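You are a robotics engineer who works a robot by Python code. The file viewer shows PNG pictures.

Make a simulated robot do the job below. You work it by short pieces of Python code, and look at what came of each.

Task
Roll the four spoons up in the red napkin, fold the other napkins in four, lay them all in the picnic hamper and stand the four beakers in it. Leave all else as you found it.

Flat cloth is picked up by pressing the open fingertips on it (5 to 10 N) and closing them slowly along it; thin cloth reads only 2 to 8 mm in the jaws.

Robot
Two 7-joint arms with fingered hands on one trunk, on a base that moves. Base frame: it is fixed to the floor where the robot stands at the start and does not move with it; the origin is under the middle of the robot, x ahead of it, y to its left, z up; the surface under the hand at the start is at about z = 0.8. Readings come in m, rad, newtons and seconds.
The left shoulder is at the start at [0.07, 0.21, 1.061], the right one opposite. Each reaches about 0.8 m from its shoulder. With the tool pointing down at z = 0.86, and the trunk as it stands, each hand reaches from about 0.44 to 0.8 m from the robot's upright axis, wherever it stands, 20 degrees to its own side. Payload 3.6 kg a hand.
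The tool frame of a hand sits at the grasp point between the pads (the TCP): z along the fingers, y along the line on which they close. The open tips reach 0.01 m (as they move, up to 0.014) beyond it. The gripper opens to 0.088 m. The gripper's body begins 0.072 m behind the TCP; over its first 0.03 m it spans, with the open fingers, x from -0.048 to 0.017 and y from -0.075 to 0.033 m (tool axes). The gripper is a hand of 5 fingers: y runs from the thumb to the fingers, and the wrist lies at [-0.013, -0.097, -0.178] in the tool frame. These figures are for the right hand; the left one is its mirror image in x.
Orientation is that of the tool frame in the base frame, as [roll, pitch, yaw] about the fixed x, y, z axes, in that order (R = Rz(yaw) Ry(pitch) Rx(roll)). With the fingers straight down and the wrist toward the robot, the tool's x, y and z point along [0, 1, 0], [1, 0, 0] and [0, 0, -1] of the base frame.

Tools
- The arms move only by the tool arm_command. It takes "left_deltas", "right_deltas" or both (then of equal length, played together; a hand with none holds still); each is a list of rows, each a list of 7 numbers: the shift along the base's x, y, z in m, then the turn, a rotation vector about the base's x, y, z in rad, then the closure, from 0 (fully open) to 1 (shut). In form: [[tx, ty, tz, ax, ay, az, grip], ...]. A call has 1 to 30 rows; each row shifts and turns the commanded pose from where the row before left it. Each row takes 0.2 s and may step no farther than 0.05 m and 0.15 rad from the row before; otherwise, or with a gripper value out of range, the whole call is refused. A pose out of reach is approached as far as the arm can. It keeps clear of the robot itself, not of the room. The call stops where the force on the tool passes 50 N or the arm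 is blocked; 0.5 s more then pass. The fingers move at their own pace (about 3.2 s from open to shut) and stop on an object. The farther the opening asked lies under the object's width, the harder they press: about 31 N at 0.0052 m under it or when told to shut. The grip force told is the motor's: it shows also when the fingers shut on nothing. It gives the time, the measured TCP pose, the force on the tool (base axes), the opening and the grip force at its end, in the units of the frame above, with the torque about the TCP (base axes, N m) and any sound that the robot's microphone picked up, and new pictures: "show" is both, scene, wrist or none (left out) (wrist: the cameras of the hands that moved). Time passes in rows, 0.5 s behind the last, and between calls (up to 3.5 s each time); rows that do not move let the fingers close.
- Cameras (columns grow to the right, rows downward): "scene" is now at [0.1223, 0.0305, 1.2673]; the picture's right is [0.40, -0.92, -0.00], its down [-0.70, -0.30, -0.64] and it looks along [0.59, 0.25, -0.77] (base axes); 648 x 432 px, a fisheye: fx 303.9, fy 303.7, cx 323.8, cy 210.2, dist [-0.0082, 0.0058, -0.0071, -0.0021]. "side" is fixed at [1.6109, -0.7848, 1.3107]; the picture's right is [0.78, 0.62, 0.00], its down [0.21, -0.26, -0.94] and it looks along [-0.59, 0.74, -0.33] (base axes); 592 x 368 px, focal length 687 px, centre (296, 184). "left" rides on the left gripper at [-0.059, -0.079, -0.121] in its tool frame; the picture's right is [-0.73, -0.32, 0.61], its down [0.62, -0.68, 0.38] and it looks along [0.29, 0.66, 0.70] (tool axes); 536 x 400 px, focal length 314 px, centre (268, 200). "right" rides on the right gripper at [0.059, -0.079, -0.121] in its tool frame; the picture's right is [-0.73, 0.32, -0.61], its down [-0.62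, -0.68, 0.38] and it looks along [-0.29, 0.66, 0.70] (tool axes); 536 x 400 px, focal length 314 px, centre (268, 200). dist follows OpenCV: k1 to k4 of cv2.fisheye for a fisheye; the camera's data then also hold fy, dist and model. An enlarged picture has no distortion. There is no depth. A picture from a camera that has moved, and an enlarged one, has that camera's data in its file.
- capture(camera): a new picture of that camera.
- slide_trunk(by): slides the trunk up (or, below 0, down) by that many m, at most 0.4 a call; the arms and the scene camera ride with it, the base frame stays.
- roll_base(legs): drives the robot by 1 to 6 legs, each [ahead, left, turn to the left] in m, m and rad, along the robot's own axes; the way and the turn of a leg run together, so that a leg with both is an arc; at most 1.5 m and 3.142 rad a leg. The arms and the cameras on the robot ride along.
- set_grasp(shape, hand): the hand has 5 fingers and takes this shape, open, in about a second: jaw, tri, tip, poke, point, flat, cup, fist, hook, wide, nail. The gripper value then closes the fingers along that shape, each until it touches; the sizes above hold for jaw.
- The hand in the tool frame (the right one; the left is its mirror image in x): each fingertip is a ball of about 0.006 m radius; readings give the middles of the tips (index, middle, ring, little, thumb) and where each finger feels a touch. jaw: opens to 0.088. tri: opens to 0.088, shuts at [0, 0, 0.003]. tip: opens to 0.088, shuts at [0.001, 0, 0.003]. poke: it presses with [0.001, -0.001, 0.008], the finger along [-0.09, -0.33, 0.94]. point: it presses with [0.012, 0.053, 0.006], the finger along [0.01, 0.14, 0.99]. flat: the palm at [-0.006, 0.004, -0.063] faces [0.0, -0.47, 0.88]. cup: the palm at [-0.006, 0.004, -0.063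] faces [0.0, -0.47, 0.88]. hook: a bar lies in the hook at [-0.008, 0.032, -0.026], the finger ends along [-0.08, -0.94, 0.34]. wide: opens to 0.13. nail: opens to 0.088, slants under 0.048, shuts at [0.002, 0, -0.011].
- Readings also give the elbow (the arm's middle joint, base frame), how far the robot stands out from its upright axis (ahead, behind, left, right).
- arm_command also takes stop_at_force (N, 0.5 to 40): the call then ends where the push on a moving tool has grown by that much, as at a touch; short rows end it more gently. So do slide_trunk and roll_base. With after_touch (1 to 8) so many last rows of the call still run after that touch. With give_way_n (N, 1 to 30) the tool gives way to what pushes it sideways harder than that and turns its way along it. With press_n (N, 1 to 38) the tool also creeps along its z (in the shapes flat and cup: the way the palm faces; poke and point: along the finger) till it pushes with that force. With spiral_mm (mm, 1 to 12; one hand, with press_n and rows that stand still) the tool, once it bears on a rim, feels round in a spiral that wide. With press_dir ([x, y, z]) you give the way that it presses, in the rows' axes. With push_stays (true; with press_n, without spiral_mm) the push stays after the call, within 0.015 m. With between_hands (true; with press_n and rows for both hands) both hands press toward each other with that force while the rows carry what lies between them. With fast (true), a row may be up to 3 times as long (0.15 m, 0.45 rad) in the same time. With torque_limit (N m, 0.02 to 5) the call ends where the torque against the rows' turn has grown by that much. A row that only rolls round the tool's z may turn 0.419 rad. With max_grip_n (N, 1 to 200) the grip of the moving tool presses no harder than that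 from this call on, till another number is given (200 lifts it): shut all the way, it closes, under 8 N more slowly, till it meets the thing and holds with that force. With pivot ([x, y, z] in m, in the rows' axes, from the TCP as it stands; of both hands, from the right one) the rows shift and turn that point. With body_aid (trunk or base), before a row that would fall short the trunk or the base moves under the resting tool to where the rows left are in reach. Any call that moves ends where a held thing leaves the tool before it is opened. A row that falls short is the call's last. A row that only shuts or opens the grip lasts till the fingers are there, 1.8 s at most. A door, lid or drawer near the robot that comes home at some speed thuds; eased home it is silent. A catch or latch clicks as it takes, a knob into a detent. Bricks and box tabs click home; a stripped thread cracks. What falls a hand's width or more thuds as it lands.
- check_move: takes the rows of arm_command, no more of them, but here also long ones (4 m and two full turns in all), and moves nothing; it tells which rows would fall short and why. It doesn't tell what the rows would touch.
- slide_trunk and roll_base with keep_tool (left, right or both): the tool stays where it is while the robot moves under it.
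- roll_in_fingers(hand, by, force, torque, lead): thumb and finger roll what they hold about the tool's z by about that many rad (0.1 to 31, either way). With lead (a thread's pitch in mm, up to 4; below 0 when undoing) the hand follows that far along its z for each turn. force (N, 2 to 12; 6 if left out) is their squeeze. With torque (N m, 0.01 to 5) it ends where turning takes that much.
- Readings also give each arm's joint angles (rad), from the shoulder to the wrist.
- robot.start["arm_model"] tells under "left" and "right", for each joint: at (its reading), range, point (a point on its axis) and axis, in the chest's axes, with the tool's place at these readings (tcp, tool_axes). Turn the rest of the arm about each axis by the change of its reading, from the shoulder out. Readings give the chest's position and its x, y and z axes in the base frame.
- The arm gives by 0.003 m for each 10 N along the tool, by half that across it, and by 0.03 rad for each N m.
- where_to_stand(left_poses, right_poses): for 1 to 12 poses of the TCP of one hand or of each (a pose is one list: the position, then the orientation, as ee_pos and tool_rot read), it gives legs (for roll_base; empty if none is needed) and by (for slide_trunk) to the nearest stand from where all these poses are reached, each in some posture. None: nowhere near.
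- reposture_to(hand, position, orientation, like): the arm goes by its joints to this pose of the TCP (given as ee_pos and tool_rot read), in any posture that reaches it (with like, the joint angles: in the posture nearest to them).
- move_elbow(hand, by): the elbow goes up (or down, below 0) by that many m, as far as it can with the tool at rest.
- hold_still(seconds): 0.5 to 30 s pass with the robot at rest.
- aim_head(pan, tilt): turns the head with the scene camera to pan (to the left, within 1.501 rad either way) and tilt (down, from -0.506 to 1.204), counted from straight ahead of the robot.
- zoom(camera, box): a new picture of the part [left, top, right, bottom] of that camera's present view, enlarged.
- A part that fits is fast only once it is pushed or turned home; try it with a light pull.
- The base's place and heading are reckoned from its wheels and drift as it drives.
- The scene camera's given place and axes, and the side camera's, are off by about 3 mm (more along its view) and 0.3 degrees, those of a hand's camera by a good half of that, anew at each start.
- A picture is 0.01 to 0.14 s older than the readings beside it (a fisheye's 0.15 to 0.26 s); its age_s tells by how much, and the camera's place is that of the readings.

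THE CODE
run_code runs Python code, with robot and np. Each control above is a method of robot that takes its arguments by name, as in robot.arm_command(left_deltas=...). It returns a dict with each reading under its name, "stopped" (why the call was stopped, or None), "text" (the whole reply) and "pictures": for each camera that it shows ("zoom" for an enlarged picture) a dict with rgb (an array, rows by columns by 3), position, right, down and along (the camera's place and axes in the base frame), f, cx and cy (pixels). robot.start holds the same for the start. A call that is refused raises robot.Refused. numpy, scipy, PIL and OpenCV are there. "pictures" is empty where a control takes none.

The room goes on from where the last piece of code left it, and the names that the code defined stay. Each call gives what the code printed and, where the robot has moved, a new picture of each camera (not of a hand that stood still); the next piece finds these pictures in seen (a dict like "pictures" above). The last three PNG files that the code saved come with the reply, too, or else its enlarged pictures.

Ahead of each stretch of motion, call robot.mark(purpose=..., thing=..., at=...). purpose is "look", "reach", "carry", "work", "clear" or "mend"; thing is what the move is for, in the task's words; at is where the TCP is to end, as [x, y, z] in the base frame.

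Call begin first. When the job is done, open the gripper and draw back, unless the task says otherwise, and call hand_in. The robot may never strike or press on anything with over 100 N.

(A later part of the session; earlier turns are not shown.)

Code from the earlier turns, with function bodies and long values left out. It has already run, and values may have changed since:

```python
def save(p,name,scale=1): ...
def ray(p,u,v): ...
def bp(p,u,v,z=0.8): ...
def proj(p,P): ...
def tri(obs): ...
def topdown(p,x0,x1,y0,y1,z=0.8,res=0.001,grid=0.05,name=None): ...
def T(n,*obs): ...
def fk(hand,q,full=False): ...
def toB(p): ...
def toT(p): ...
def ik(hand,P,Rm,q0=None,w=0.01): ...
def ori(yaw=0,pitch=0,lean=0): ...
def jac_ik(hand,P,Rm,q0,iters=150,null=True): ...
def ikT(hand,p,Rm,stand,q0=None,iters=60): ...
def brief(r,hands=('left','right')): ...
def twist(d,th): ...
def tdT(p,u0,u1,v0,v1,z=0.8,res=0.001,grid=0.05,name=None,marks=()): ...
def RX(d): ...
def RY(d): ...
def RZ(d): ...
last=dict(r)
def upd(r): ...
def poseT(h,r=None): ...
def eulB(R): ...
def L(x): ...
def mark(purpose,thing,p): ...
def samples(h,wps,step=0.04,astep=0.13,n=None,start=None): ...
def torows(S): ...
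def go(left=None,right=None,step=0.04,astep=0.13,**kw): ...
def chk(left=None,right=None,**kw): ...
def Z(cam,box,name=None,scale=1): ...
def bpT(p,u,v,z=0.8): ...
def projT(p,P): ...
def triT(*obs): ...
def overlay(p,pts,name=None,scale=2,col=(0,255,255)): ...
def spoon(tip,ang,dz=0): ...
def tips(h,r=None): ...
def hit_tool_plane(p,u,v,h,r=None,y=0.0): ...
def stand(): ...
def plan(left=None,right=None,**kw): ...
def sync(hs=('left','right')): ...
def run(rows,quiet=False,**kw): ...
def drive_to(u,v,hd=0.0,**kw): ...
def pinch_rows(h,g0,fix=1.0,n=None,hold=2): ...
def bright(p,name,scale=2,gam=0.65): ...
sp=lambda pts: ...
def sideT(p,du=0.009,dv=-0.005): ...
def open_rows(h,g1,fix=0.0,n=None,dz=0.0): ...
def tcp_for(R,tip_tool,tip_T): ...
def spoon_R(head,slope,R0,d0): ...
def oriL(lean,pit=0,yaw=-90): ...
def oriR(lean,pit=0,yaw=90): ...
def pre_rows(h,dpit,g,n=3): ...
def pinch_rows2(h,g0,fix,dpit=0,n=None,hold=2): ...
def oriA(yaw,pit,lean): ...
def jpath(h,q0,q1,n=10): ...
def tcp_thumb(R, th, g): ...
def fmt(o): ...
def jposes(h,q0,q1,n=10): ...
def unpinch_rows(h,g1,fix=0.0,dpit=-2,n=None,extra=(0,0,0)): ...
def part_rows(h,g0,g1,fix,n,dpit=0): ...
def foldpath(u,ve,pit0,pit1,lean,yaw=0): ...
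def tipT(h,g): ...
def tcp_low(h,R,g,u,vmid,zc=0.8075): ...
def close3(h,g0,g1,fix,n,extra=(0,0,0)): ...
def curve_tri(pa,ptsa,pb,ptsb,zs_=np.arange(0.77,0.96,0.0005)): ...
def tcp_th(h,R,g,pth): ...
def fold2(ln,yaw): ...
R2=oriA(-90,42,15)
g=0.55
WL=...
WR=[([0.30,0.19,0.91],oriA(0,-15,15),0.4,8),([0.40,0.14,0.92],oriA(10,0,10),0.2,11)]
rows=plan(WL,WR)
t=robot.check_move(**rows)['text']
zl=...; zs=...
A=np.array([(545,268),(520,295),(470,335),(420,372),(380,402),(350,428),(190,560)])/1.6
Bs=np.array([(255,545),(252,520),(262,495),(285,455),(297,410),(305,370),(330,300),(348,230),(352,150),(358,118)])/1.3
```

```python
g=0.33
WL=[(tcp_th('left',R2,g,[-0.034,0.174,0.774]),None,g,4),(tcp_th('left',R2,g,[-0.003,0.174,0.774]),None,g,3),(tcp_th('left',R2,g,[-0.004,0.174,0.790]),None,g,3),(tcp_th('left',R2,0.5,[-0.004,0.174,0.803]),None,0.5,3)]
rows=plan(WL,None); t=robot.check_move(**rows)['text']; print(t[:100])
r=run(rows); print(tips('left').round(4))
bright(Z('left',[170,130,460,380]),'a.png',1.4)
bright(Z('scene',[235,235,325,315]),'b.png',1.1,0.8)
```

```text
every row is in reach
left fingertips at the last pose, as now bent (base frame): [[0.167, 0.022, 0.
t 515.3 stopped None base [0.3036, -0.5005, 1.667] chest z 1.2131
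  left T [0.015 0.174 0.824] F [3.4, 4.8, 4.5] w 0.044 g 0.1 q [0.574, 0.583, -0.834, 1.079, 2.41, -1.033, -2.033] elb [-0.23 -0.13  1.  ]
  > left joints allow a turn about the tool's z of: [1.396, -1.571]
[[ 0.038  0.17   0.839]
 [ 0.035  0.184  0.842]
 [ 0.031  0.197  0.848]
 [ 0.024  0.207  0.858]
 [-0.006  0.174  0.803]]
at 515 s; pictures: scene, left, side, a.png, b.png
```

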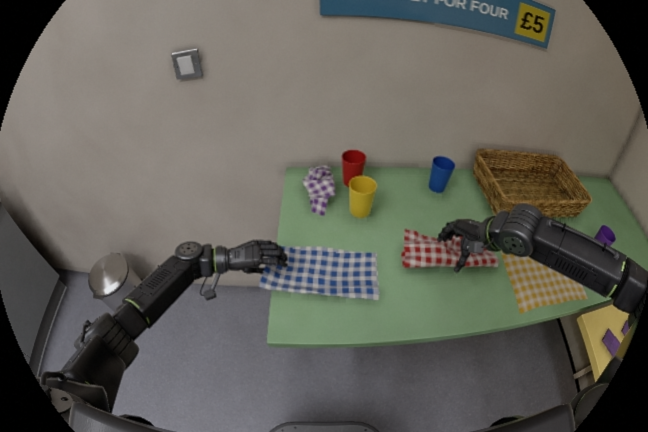

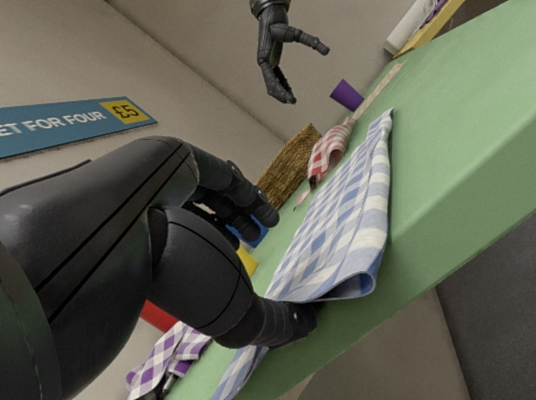

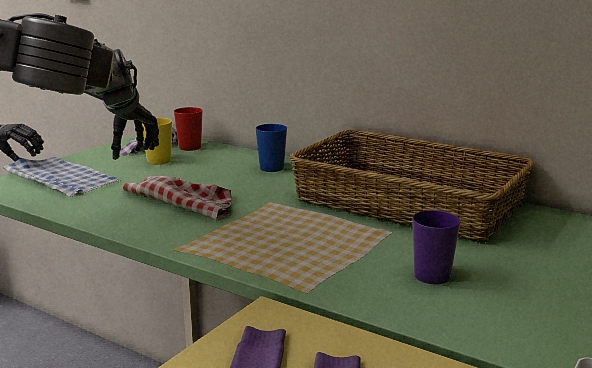

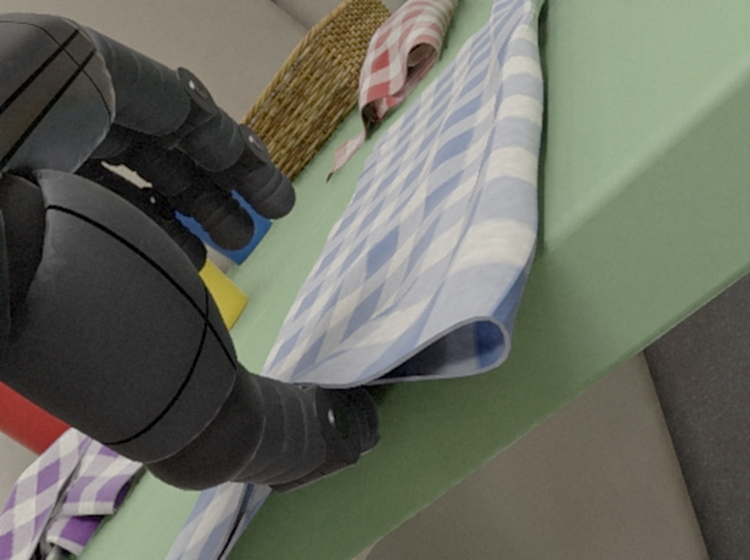

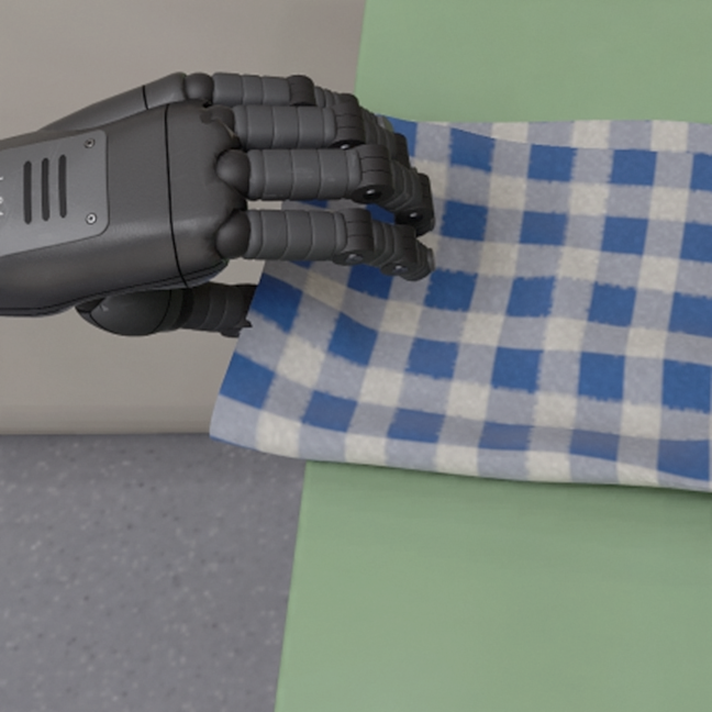

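```python
mark('work','blue napkin',[0.234,0.148,0.828])
r=run({'left_deltas':close3('left',0.5,1,-1,8,(0.002,0,0.003))+[[0,0,0,0,0,0,1]]*2},max_grip_n=9); print(tips('left').round(4))
WL=[([0.008,0.174,0.828],oriA(-90,38,15),None,2),([0.04,0.171,0.862],oriA(-90,24,15),None,3),([0.085,0.166,0.90],oriA(-90,3,15),None,3),([0.13,0.161,0.915],oriA(-90,-15,17),None,3)]
rows=plan(WL,None); t=robot.check_move(**rows)['text']; print(t[:100])
r=run(rows,max_grip_n=9)
bright(Z('scene',[240,215,400,335]),'c.png',1.2); bright(Z('side',[0,105,150,215]),'b.png',1.5)
```

```text
t 518.0 stopped None base [0.3036, -0.5005, 1.667] chest z 1.2131
  left T [0.001 0.174 0.813] F [3.5, 4.5, 5.1] w 0.0 g 8.8 q [0.572, 0.572, -0.819, 1.005, 2.416, -1.089, -2.077] elb [-0.23 -0.13  1.  ]
  > left joints allow a turn about the tool's z of: [1.222, -1.571]
[[ 0.007  0.17   0.812]
 [ 0.003  0.184  0.812]
 [-0.003  0.196  0.816]
 [-0.013  0.206  0.828]
 [-0.002  0.175  0.804]]
every row is in reach
left fingertips at the last pose, as now bent (base frame): [[0.262, 0.017, 0.
t 521.0 stopped None base [0.3036, -0.5005, 1.667] chest z 1.2123
  left T [0.129 0.162 0.916] F [0.0, 1.4, 3.4] w 0.0 g 8.7 q [1.323, 0.426, -1.569, 1.646, 1.227, -1.028, -0.433] elb [-0.18 -0.01  1.14]
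  > left joints allow a turn about the tool's z of: [1.396, -1.222]
at 522 s; pictures: scene, left, side, c.png, b.png
```

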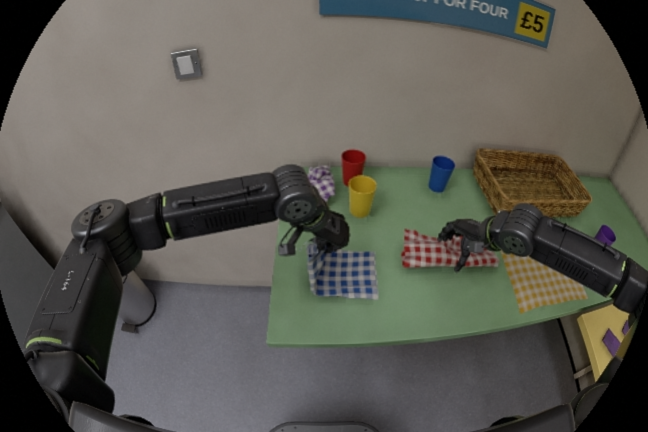

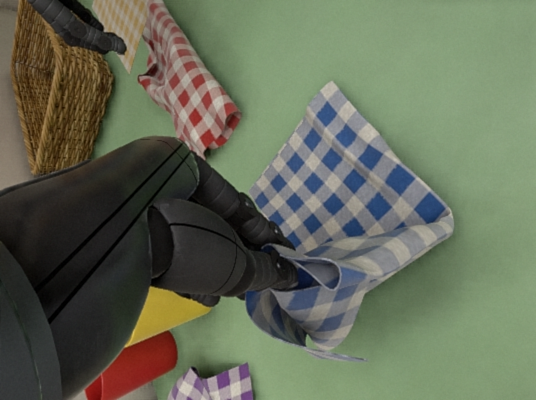

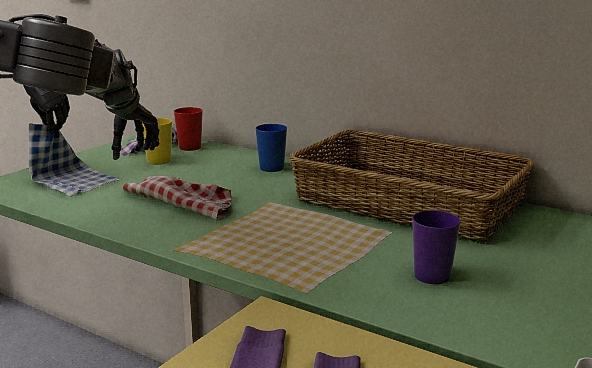

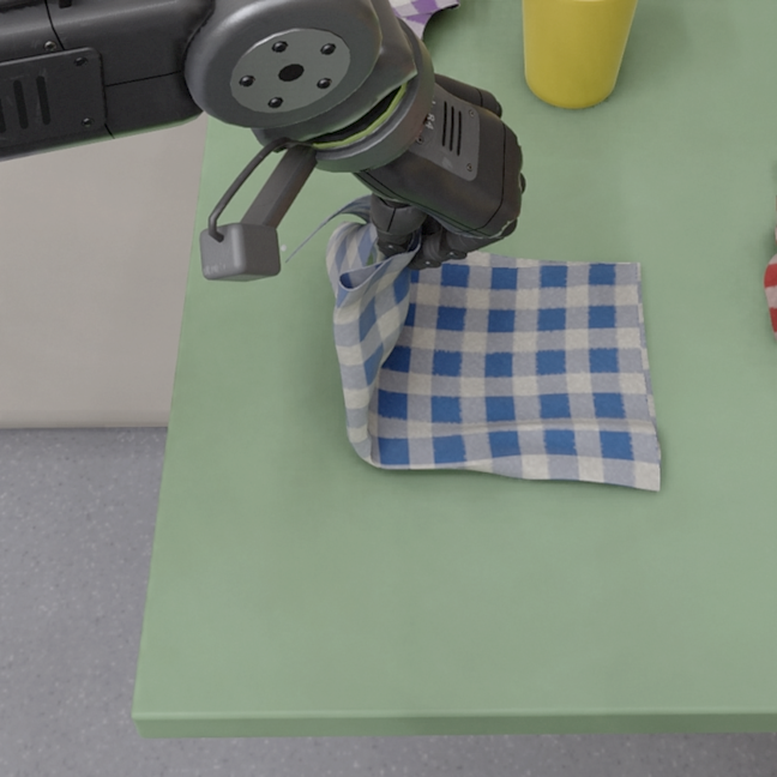

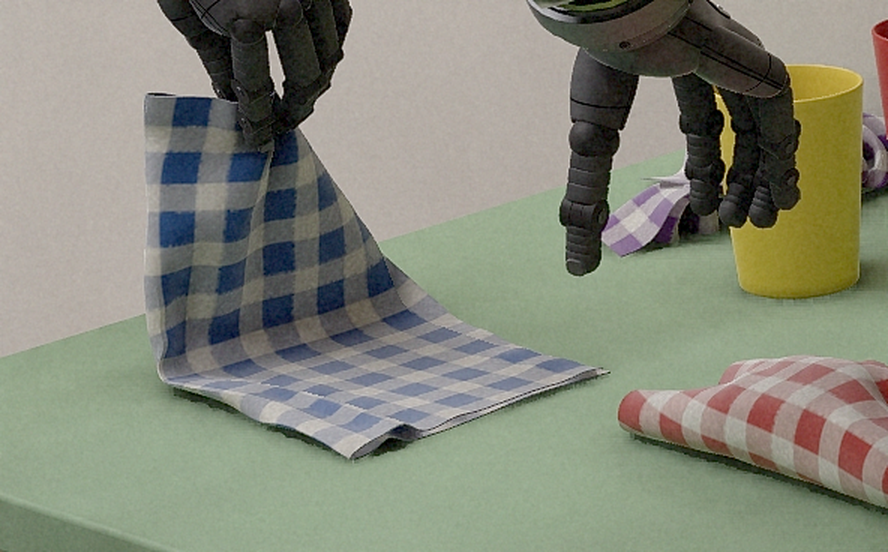

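```python
WL=[([0.185,0.155,0.878],oriA(-88,-28,20),None,4),([0.228,0.150,0.834],oriA(-86,-35,20),None,4)]
rows=plan(WL,None); t=robot.check_move(**rows)['text']; print(t[:300])
if t.startswith('every'):
    r=run(rows,max_grip_n=9); print(tips('left').round(4))
    bright(Z('scene',[280,215,400,315]),'c.png',1.2); bright(Z('side',[30,135,140,210]),'b.png',1.5)
```

```text
every row is in reach
left fingertips at the last pose, as now bent (base frame): [[0.36, 0.016, 0.828], [0.357, 0.03, 0.834], [0.358, 0.042, 0.841], [0.366, 0.051, 0.854], [0.351, 0.02, 0.836]]
t 524.5 stopped None base [0.3036, -0.5005, 1.667] chest z 1.213
  left T [0.228 0.15  0.835] F [-0.3, 0.5, 1.7] w 0.0 g 9.0 q [1.218, -0.138, -1.7, 1.086, 1.023, -1.227, -0.353] elb [-0.01 -0.01  1.11]
  > left joints allow a turn about the tool's z of: [0.524, -1.222]
[[0.229 0.146 0.828]
 [0.228 0.16  0.834]
 [0.23  0.172 0.841]
 [0.239 0.181 0.853]
 [0.221 0.15  0.835]]
at 524 s; pictures: scene, left, side, c.png, b.png
```

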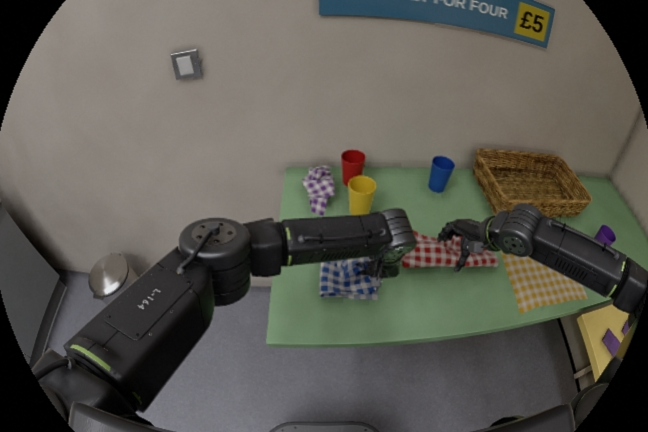

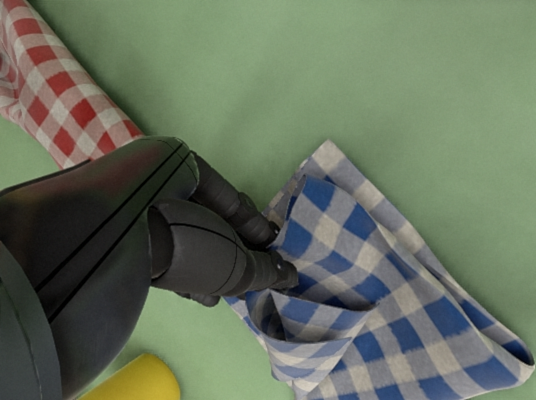

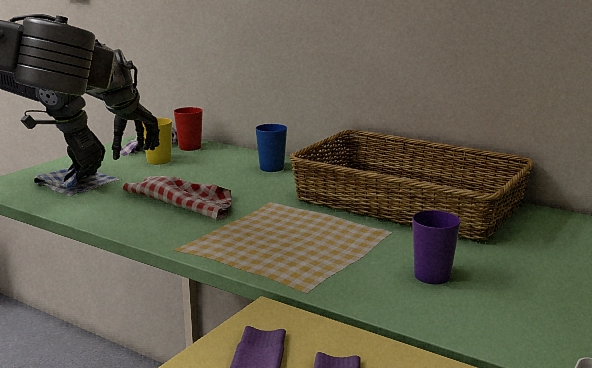

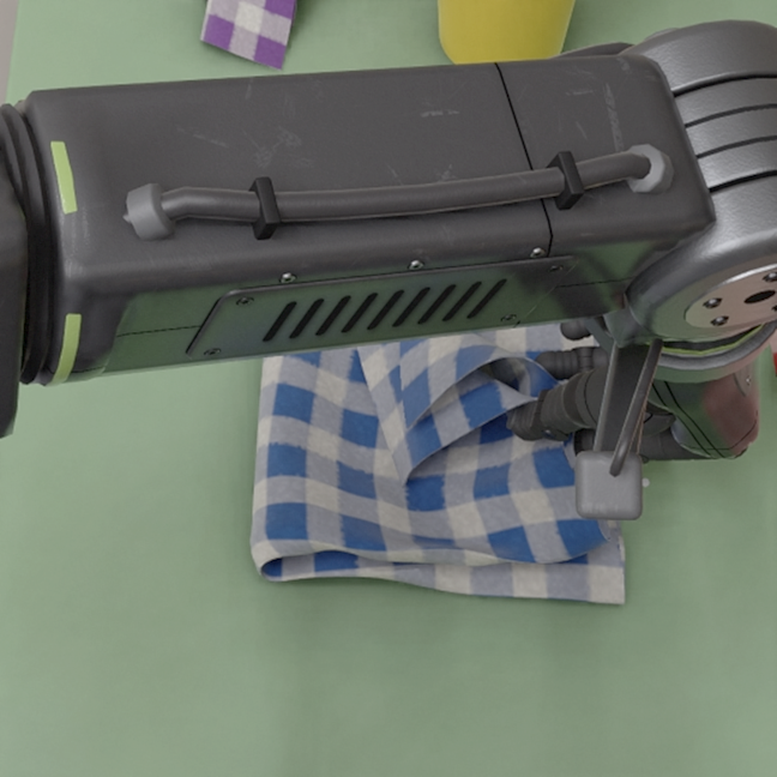

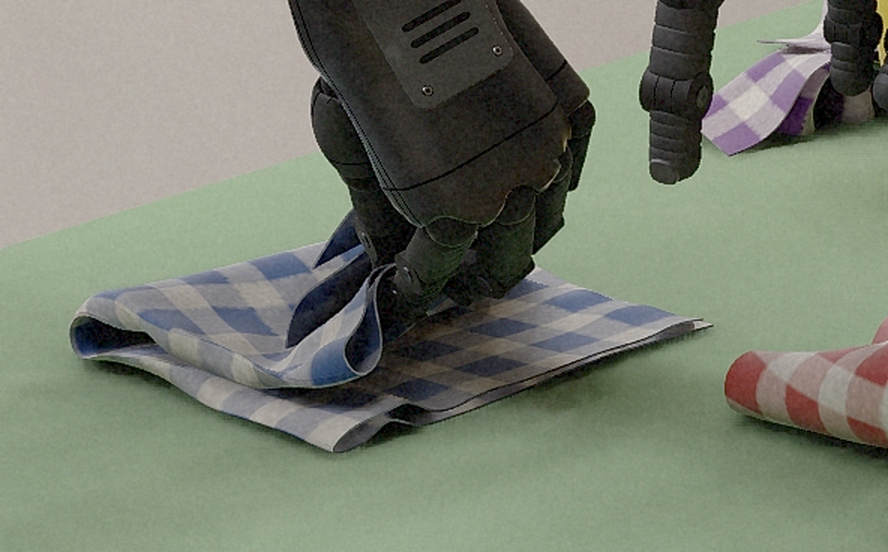

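```python
r=go([([0.236,0.146,0.829],None,None,2)],None,max_grip_n=9,quiet=True)
R3=oriA(-86,-28,12)
WL=[([0.232,0.146,0.829],None,0.82,3),([0.229,0.175,0.826],R3,0.8,5),([0.232,0.205,0.826],None,0.8,5)]
rows=plan(WL,None); t=robot.check_move(**rows)['text']; print(t[:300])
if t.startswith('every'):
    r=run(rows); print(tips('left').round(4))
    bright(Z('scene',[280,215,400,315]),'c.png',1.2); bright(Z('side',[30,135,140,210]),'b.png',1.5)
```

```text
every row is in reach
left fingertips at the last pose, as now bent (base frame): [[0.36, 0.071, 0.821], [0.355, 0.085, 0.825], [0.354, 0.097, 0.831], [0.36, 0.109, 0.843], [0.35, 0.074, 0.827]]
t 530.0 stopped None base [0.3036, -0.5005, 1.667] chest z 1.213
  left T [0.231 0.205 0.827] F [0.0, 0.5, 2.0] w 0.0175 g 0.0 q [1.185, -0.276, -1.534, 0.583, 1.199, -1.107, -0.709] elb [ 0.03 -0.02  1.11]
  > left joints allow a turn about the tool's z of: [0.0, -1.396]
[[0.242 0.202 0.817]
 [0.243 0.215 0.82 ]
 [0.244 0.229 0.824]
 [0.251 0.24  0.835]
 [0.216 0.204 0.832]]
at 530 s; pictures: scene, left, side, c.png, b.png
```

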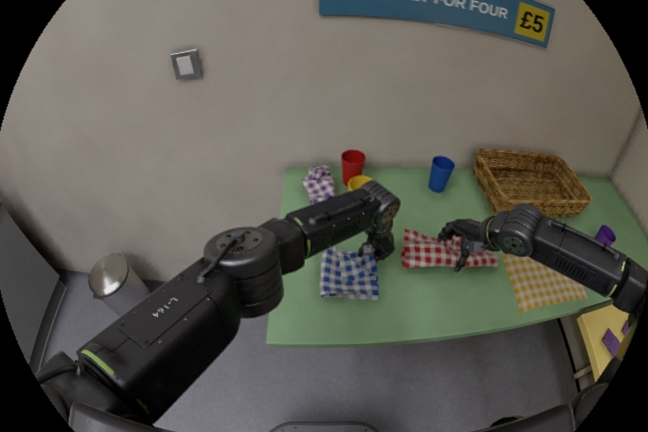

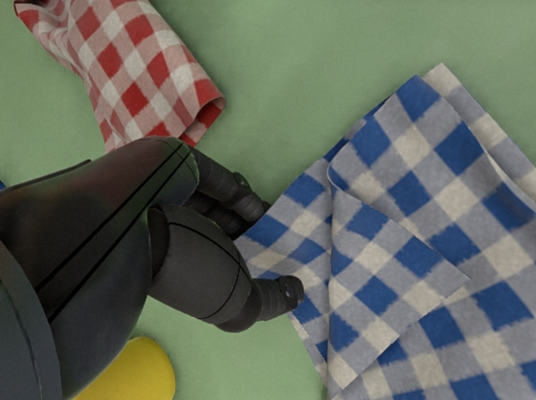

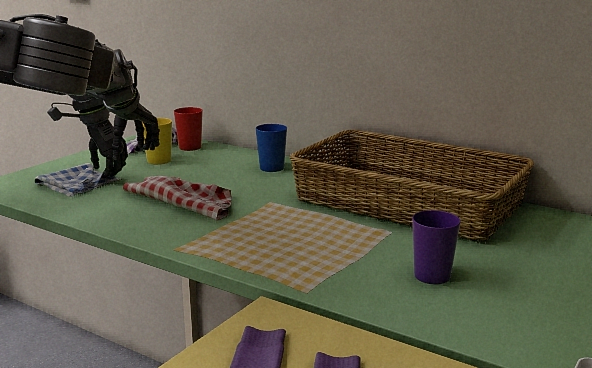

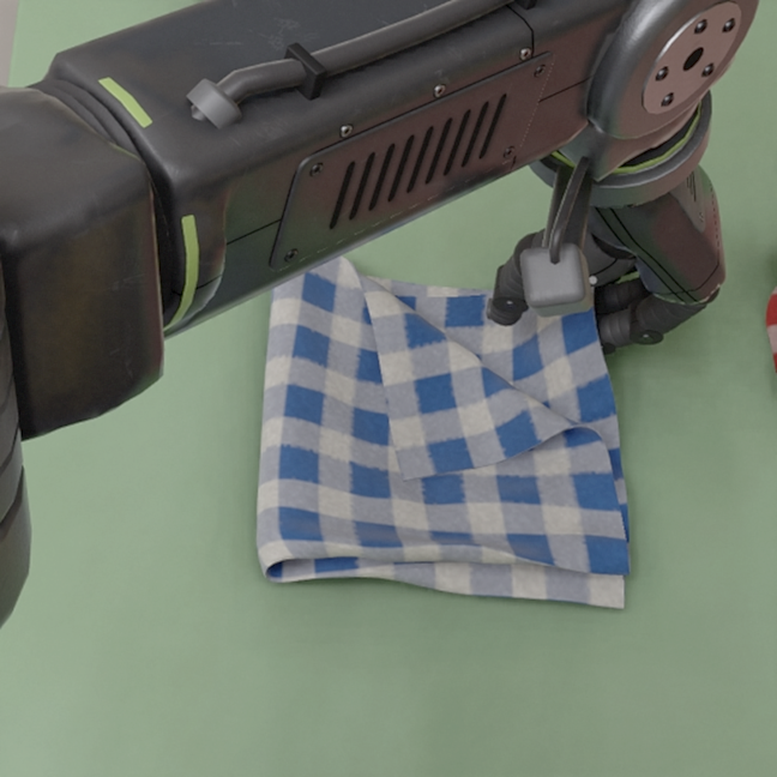

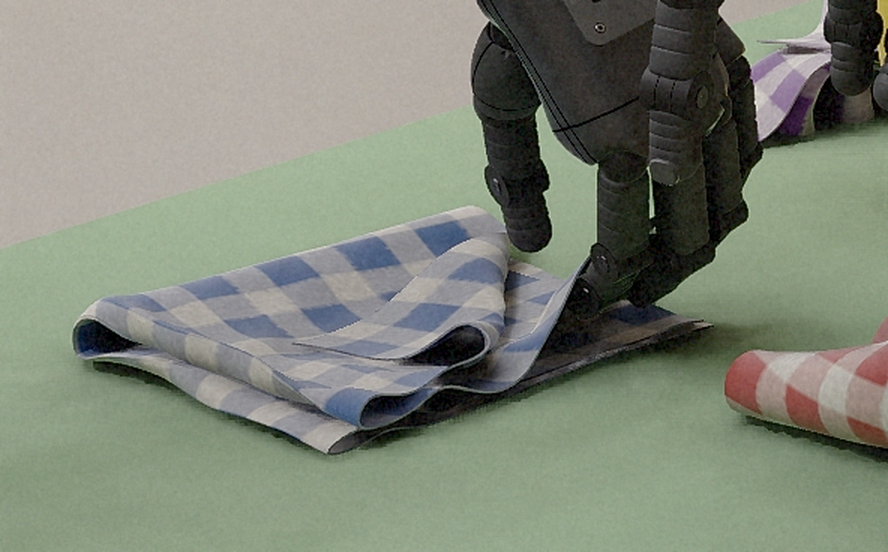

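```python
mark('clear','blue napkin',[0.04,0.2,0.92])
R4=oriA(20,35,10)
WL=[([0.258,0.203,0.829],None,0.78,3),([0.25,0.198,0.875],oriA(-80,-20,12),0.7,3),([0.13,0.19,0.91],oriA(-55,-5,0),0.6,5),([0.04,0.20,0.91],oriA(-35,0,-5),0.6,4)]
WR=[(None,None,None,6),([0.34,0.10,0.90],oriA(15,20,10),0.4,4),(tcp_th('right',R4,0.5,[0.245,0.095,0.845]),R4,0.5,5)]
rows=plan(WL,WR); t=robot.check_move(**rows)['text']; print(t[:400])
if t.startswith('every'):
    r=run(rows); print(tips('right').round(4))
    zs=Z('scene',[305,230,395,310]); bright(zs,'c.png',1.3,0.8); zd=Z('side',[30,155,125,205]); bright(zd,'b.png',1.6)
    zr=Z('right',[20,60,330,340]); bright(zr,'a.png',1.6,0.8)
```

```text
left hand would fall short: row 2, 3 (row 2: the arm would meet the robot's body; short by 0.007 m and 0.0 rad; another posture of the arm reaches the last pose; with body_aid the robot looks for a place from which the rows are in reach)
left fingertips at the last pose, as now bent (base frame): [[0.178, 0.062, 0.909], [0.166, 0.068, 0.908], [0.154, 0.076, 0.909], [0.142, 0.084, 0.918], [0.159, 0
at 530 s; pictures: scene, side
```

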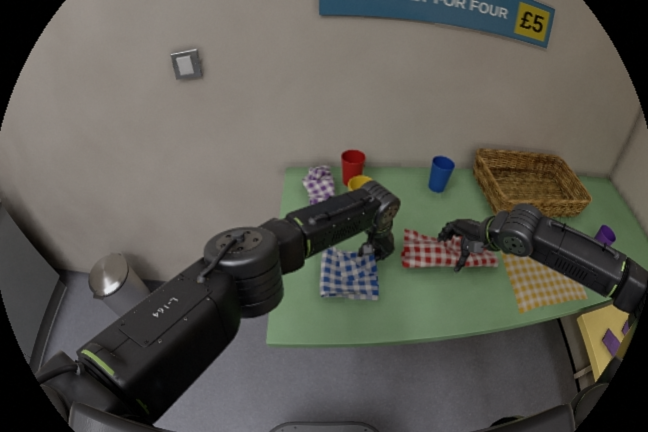

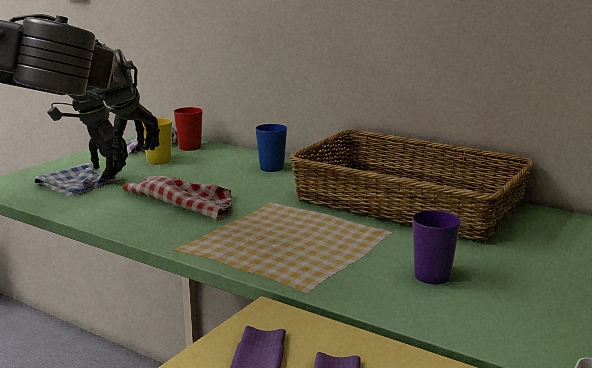

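```python
WL=[([0.257,0.202,0.828],oriA(-82,-14,12),0.78,3),([0.25,0.198,0.875],oriA(-75,-8,12),0.7,3),([0.13,0.19,0.91],oriA(-55,-3,0),0.6,5),([0.04,0.20,0.91],oriA(-35,0,-5),0.6,4)]
rows=plan(WL,WR); t=robot.check_move(**rows)['text']; print(t[:400])
if t.startswith('every'):
    r=run(rows); print(tips('right').round(4))
    zs=Z('scene',[305,230,395,310]); bright(zs,'c.png',1.3,0.8); zd=Z('side',[30,155,125,205]); bright(zd,'b.png',1.6)
    zr=Z('right',[20,60,330,340]); bright(zr,'a.png',1.6,0.8)
```

```text
every row is in reach
left fingertips at the last pose, as now bent (base frame): [[0.178, 0.061, 0.909], [0.166, 0.068, 0.907], [0.154, 0.076, 0.909], [0.142, 0.084, 0.918], [0.159, 0.039, 0.909]]
right fingertips at the last pose, as now bent (base frame): [[0.352, 0.017, 0.883], [0.366, 0.023, 0.881], [0.379, 0.03, 0.882], [0.395, 0.028, 0.888], [0.386, -0.044, 0.836]]
t 533.6 stopped None base [0.3036, -0.5005, 1.667] chest z 1.2128
  left T [0.037 0.199 0.912] F [0.9, 0.7, 1.3] w 0.0343 g 0.1 q [1.054, 0.693, -1.253, 1.686, 1.031, -0.946, 0.393] elb [-0.26 -0.06  1.1 ]
  right T [0.238 0.115 0.861] F [-0.7, -0.4, -1.7] w 0.0432 g 0.1 q [0.463, 0.963, -1.222, 2.046, -0.627, -0.567, 1.709] elb [ 0.57 -0.19  1.04]
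  > left joints allow a turn about the tool's z of: [1.396, -2.269]
  > right joints allow a turn about the tool's z of: [1.571, -5.061]
[[0.225 0.137 0.875]
 [0.237 0.142 0.873]
 [0.25  0.147 0.875]
 [0.265 0.149 0.881]
 [0.245 0.096 0.843]]
at 534 s; pictures: scene, right, left, side, c.png, b.png, a.png
```

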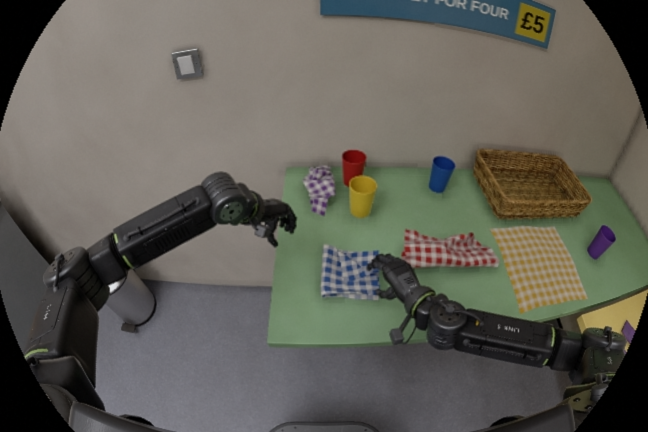

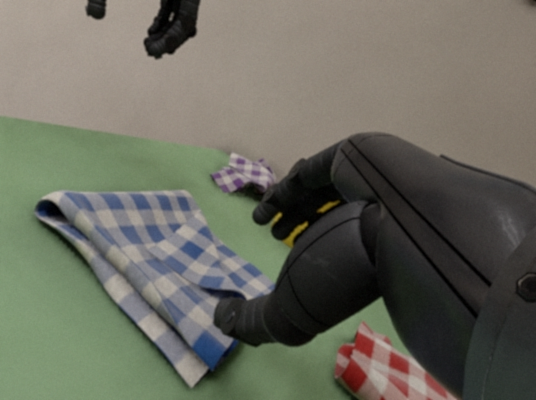

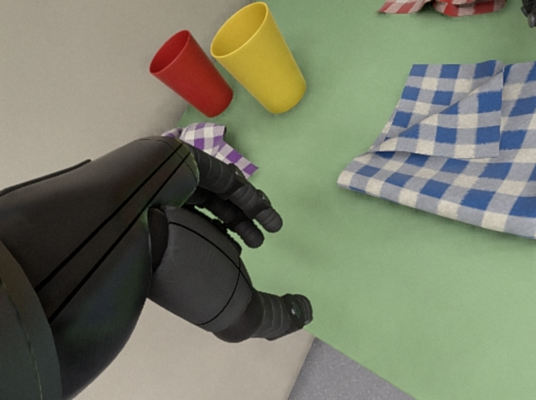

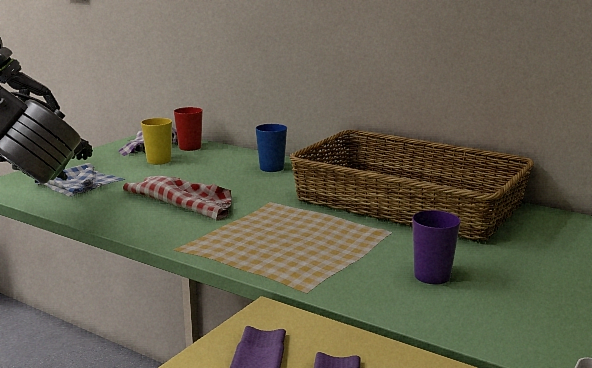

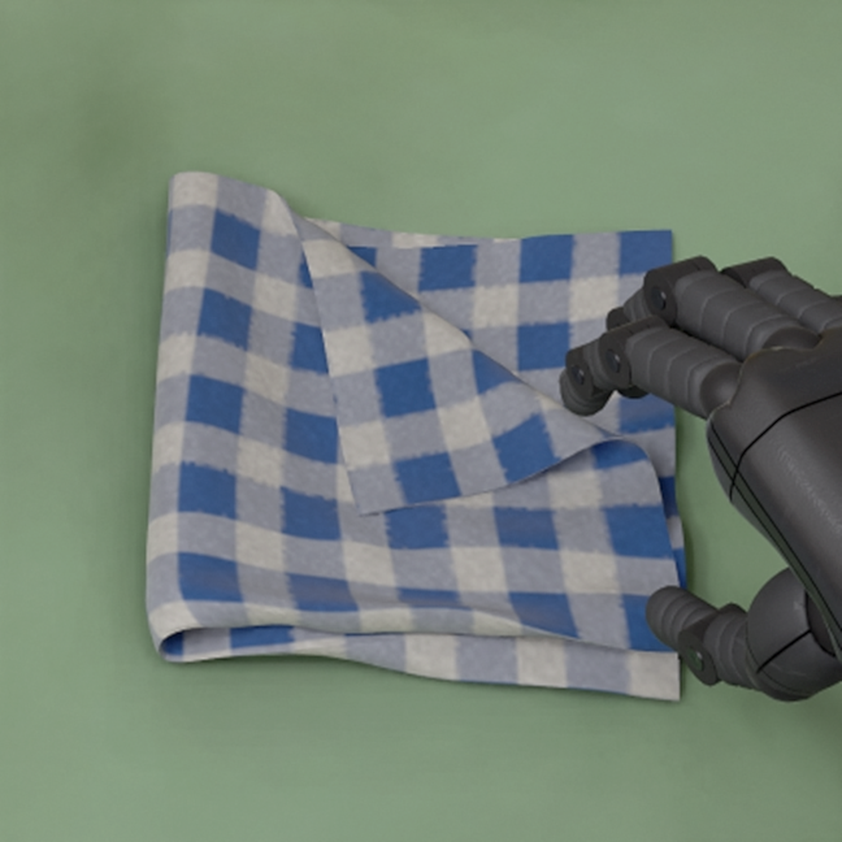

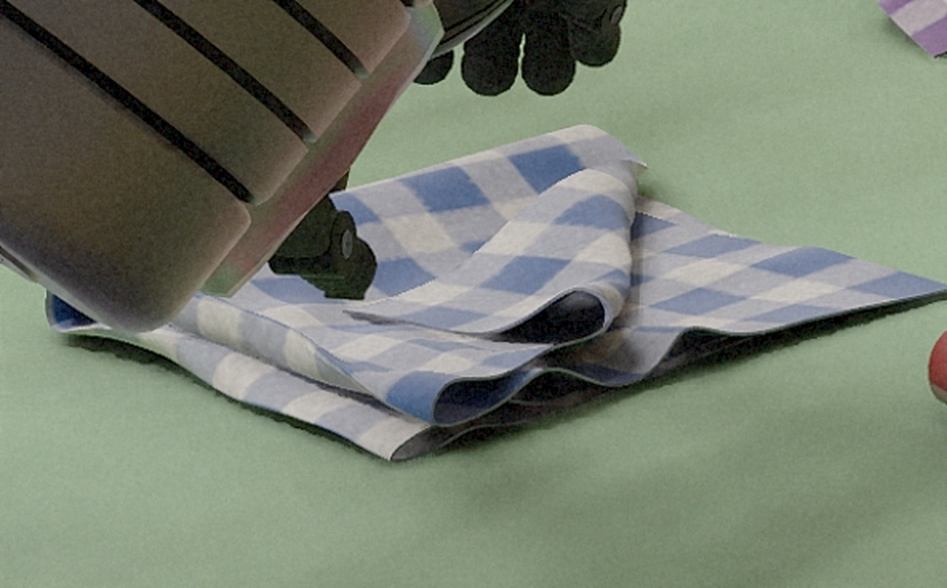

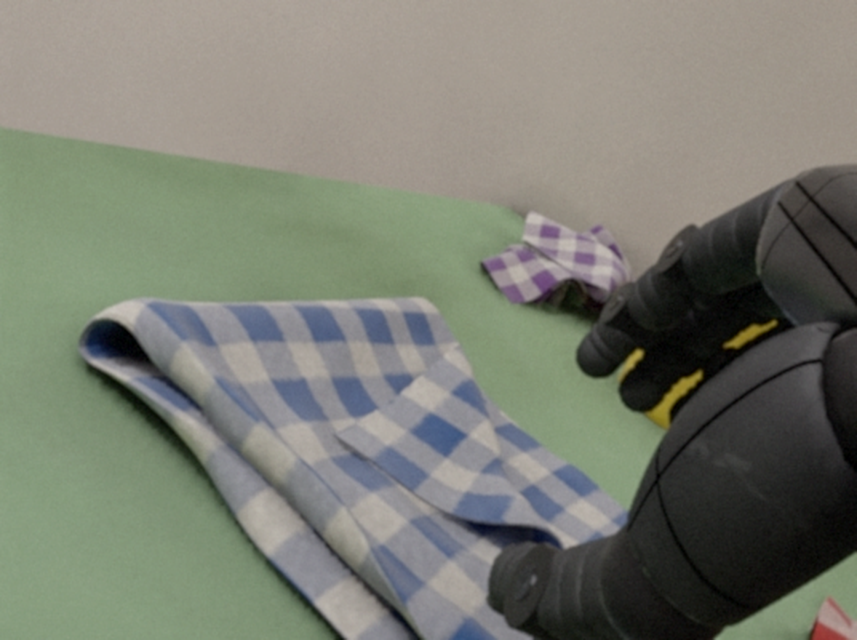

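```python
zs=Z('scene',[305,230,395,310]); zd=Z('side',[30,155,125,205]); zr=Z('right',[20,60,330,340]); zl=Z('left',[330,40,536,250]); bright(zl,'a.png',1.6,0.8)
S=lambda x,y:(zs,x/1.3,y/1.3); D=lambda x,y:(zd,x/1.6,y/1.6); Rr=lambda x,y:(zr,x/1.6,y/1.6)
print('tip',triT(S(360,514),D(345,311),Rr(335,434)),triT(S(360,514),Rr(335,434)))
print('loop top',triT(S(598,442),D(575,289)))
print('hem mid',triT(S(505,486),D(490,333),Rr(462,520)))
print('loop outer',triT(S(640,446),D(607,322)))
print('near corner top',triT(S(680,700),D(392,461)))
print('far corner',bpT(zs,671/1.3,230/1.3,0.806),'hinge far',bpT(zs,298/1.3,215/1.3,0.815))
print('floor',[bpT(zd,545/1.6,344/1.6,z).round(3) for z in (0.808,0.812,0.816)])
```

```text
tip (array([0.176, 0.148, 0.805]), array([0.005, 0.008, 0.003])) (array([0.175, 0.142, 0.806]), array([0., 0.]))
loop top (array([0.24 , 0.162, 0.819]), array([0.006, 0.006]))
hem mid (array([0.216, 0.157, 0.805]), array([0.005, 0.007, 0.002]))
loop outer (array([0.251, 0.162, 0.815]), array([0.005, 0.005]))
near corner top (array([0.255, 0.098, 0.803]), array([0.006, 0.006]))
far corner [0.267 0.233 0.806] hinge far [0.161 0.231 0.815]
floor [array([0.231, 0.166, 0.808]), array([0.24 , 0.159, 0.812]), array([0.25 , 0.151, 0.816])]
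at 534 s; pictures: a.png
```

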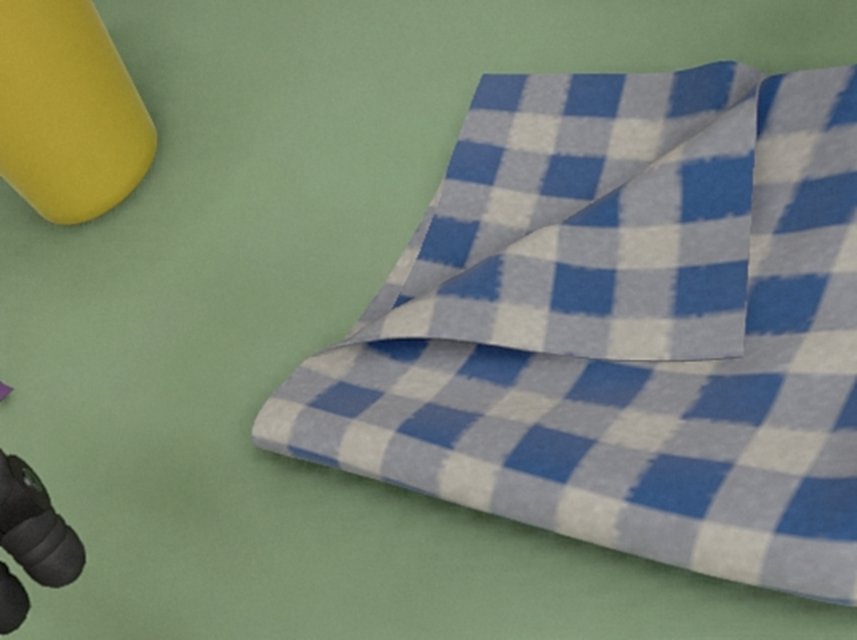

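```python
mark('mend','blue napkin',[0.25,0.245,0.84])
g=0.35; R4=oriA(28,35,10)
T=lambda p:tcp_th('right',R4,g,p)
WR=[(T([0.249,0.132,0.828]),R4,g,3),(T([0.244,0.143,0.8185]),None,g,2),(T([0.231,0.161,0.8185]),None,g,4),(T([0.213,0.174,0.821]),None,g,4)]
rows=plan(None,WR); t=robot.check_move(**rows)['text']; print(t[:200])
r=run(rows); print(tips('right').round(4))
bright(Z('scene',[305,230,395,310]),'c.png',1.2,0.8); bright(Z('left',[330,20,536,230]),'a.png',1.4,0.8); bright(Z('right',[90,150,350,380]),'b.png',1.4,0.8)
```

```text
every row is in reach
right fingertips at the last pose, as now bent (base frame): [[0.31, 0.082, 0.854], [0.321, 0.091, 0.852], [0.333, 0.099, 0.854], [0.346, 0.103, 0.861], [0.34, 0.046, 0.823]]
t 536.9 stopped None base [0.3036, -0.5005, 1.667] chest z 1.212
  right T [0.2   0.198 0.841] F [-0.4, -0.6, -2.0] w 0.0551 g 0.1 q [0.693, 0.754, -1.302, 1.66, -0.565, -0.274, 1.716] elb [ 0.53 -0.13  1.03]
  > right joints allow a turn about the tool's z of: [1.571, -5.061]
[[0.182 0.222 0.857]
 [0.194 0.229 0.857]
 [0.205 0.235 0.858]
 [0.221 0.239 0.865]
 [0.213 0.174 0.82 ]]
at 537 s; pictures: scene, right, side, c.png, a.png, b.png
```

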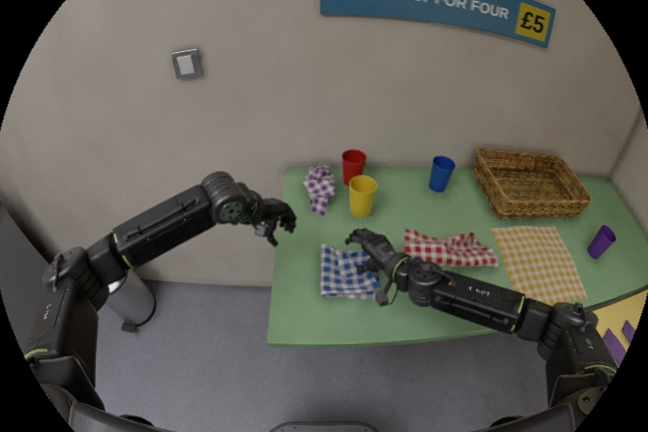

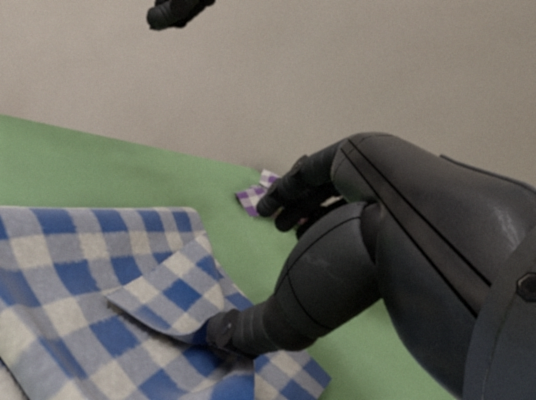

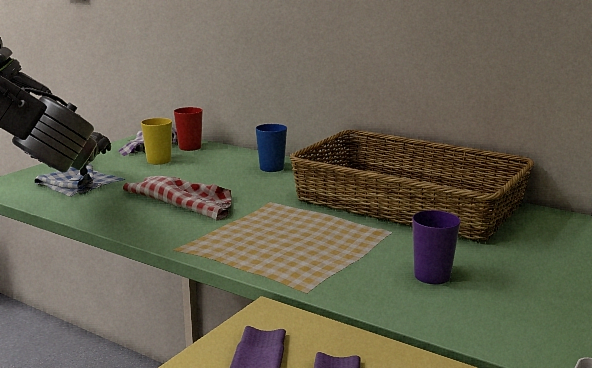

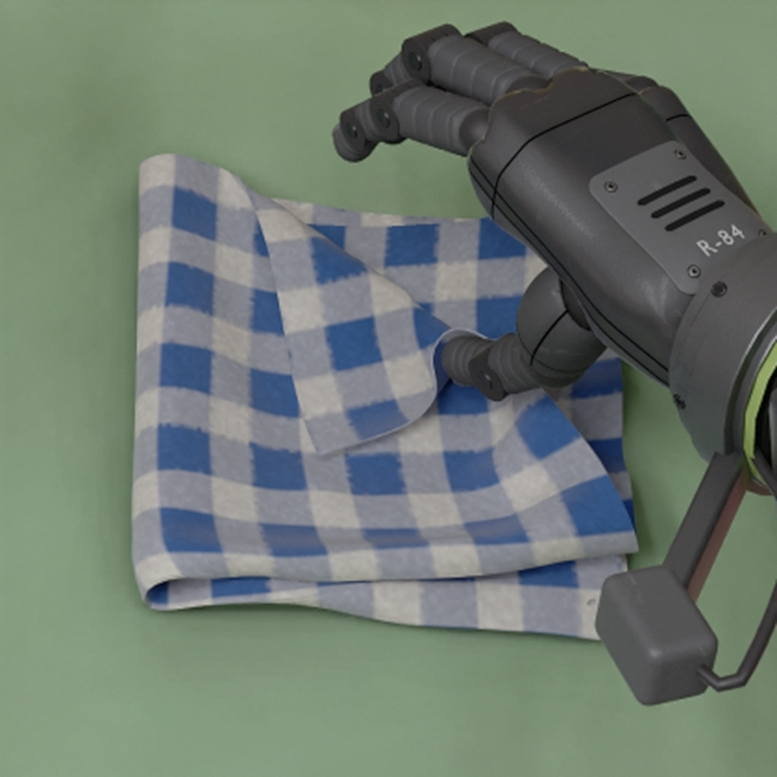

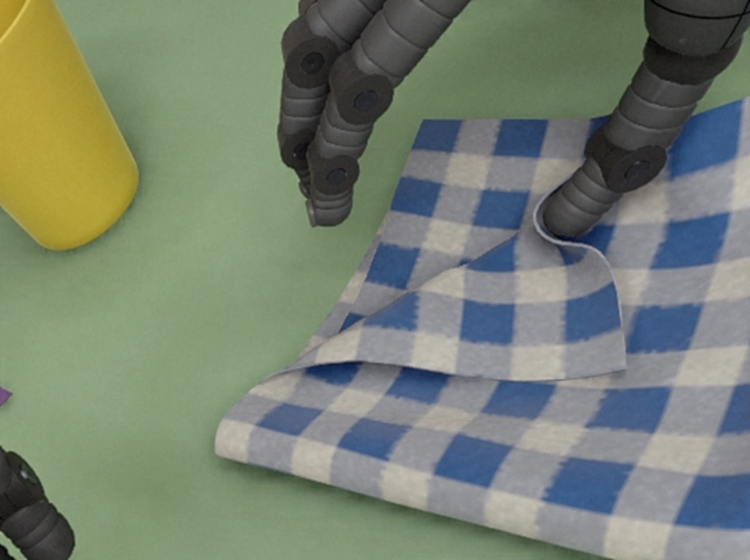

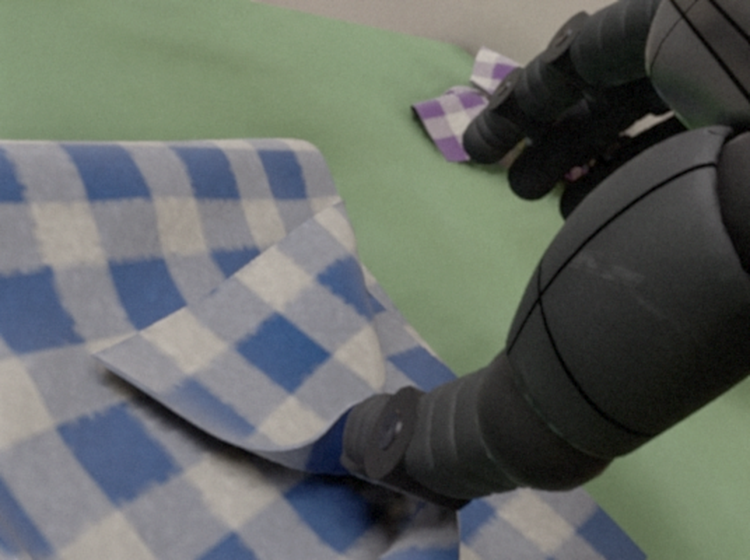

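```python
WR=[(T([0.212,0.184,0.8175]),None,g,2),(T([0.226,0.205,0.817]),None,g,4),(T([0.243,0.224,0.817]),None,g,4)]
rows=plan(None,WR); t=robot.check_move(**rows)['text']; print(t[:200])
r=run(rows); print(tips('right').round(4))
bright(Z('scene',[305,220,405,310]),'c.png',1.2,0.8); bright(Z('left',[330,0,536,230]),'a.png',1.4,0.8); bright(Z('right',[60,130,350,390]),'b.png',1.4,0.8)
```

```text
every row is in reach
right fingertips at the last pose, as now bent (base frame): [[0.332, 0.139, 0.854], [0.344, 0.148, 0.853], [0.355, 0.156, 0.854], [0.37, 0.16, 0.861], [0.368, 0.094, 0.815]]
t 539.5 stopped None base [0.3036, -0.5005, 1.667] chest z 1.212
  right T [0.231 0.248 0.837] F [-0.9, -0.9, -1.8] w 0.0551 g 0.1 q [0.716, 0.7, -1.213, 1.436, -0.572, -0.079, 1.719] elb [ 0.51 -0.11  1.03]
  > right joints allow a turn about the tool's z of: [2.618, -5.061]
[[0.212 0.272 0.853]
 [0.224 0.278 0.853]
 [0.236 0.285 0.853]
 [0.251 0.288 0.86 ]
 [0.243 0.224 0.815]]
at 539 s; pictures: scene, right, side, c.png, a.png, b.png
```

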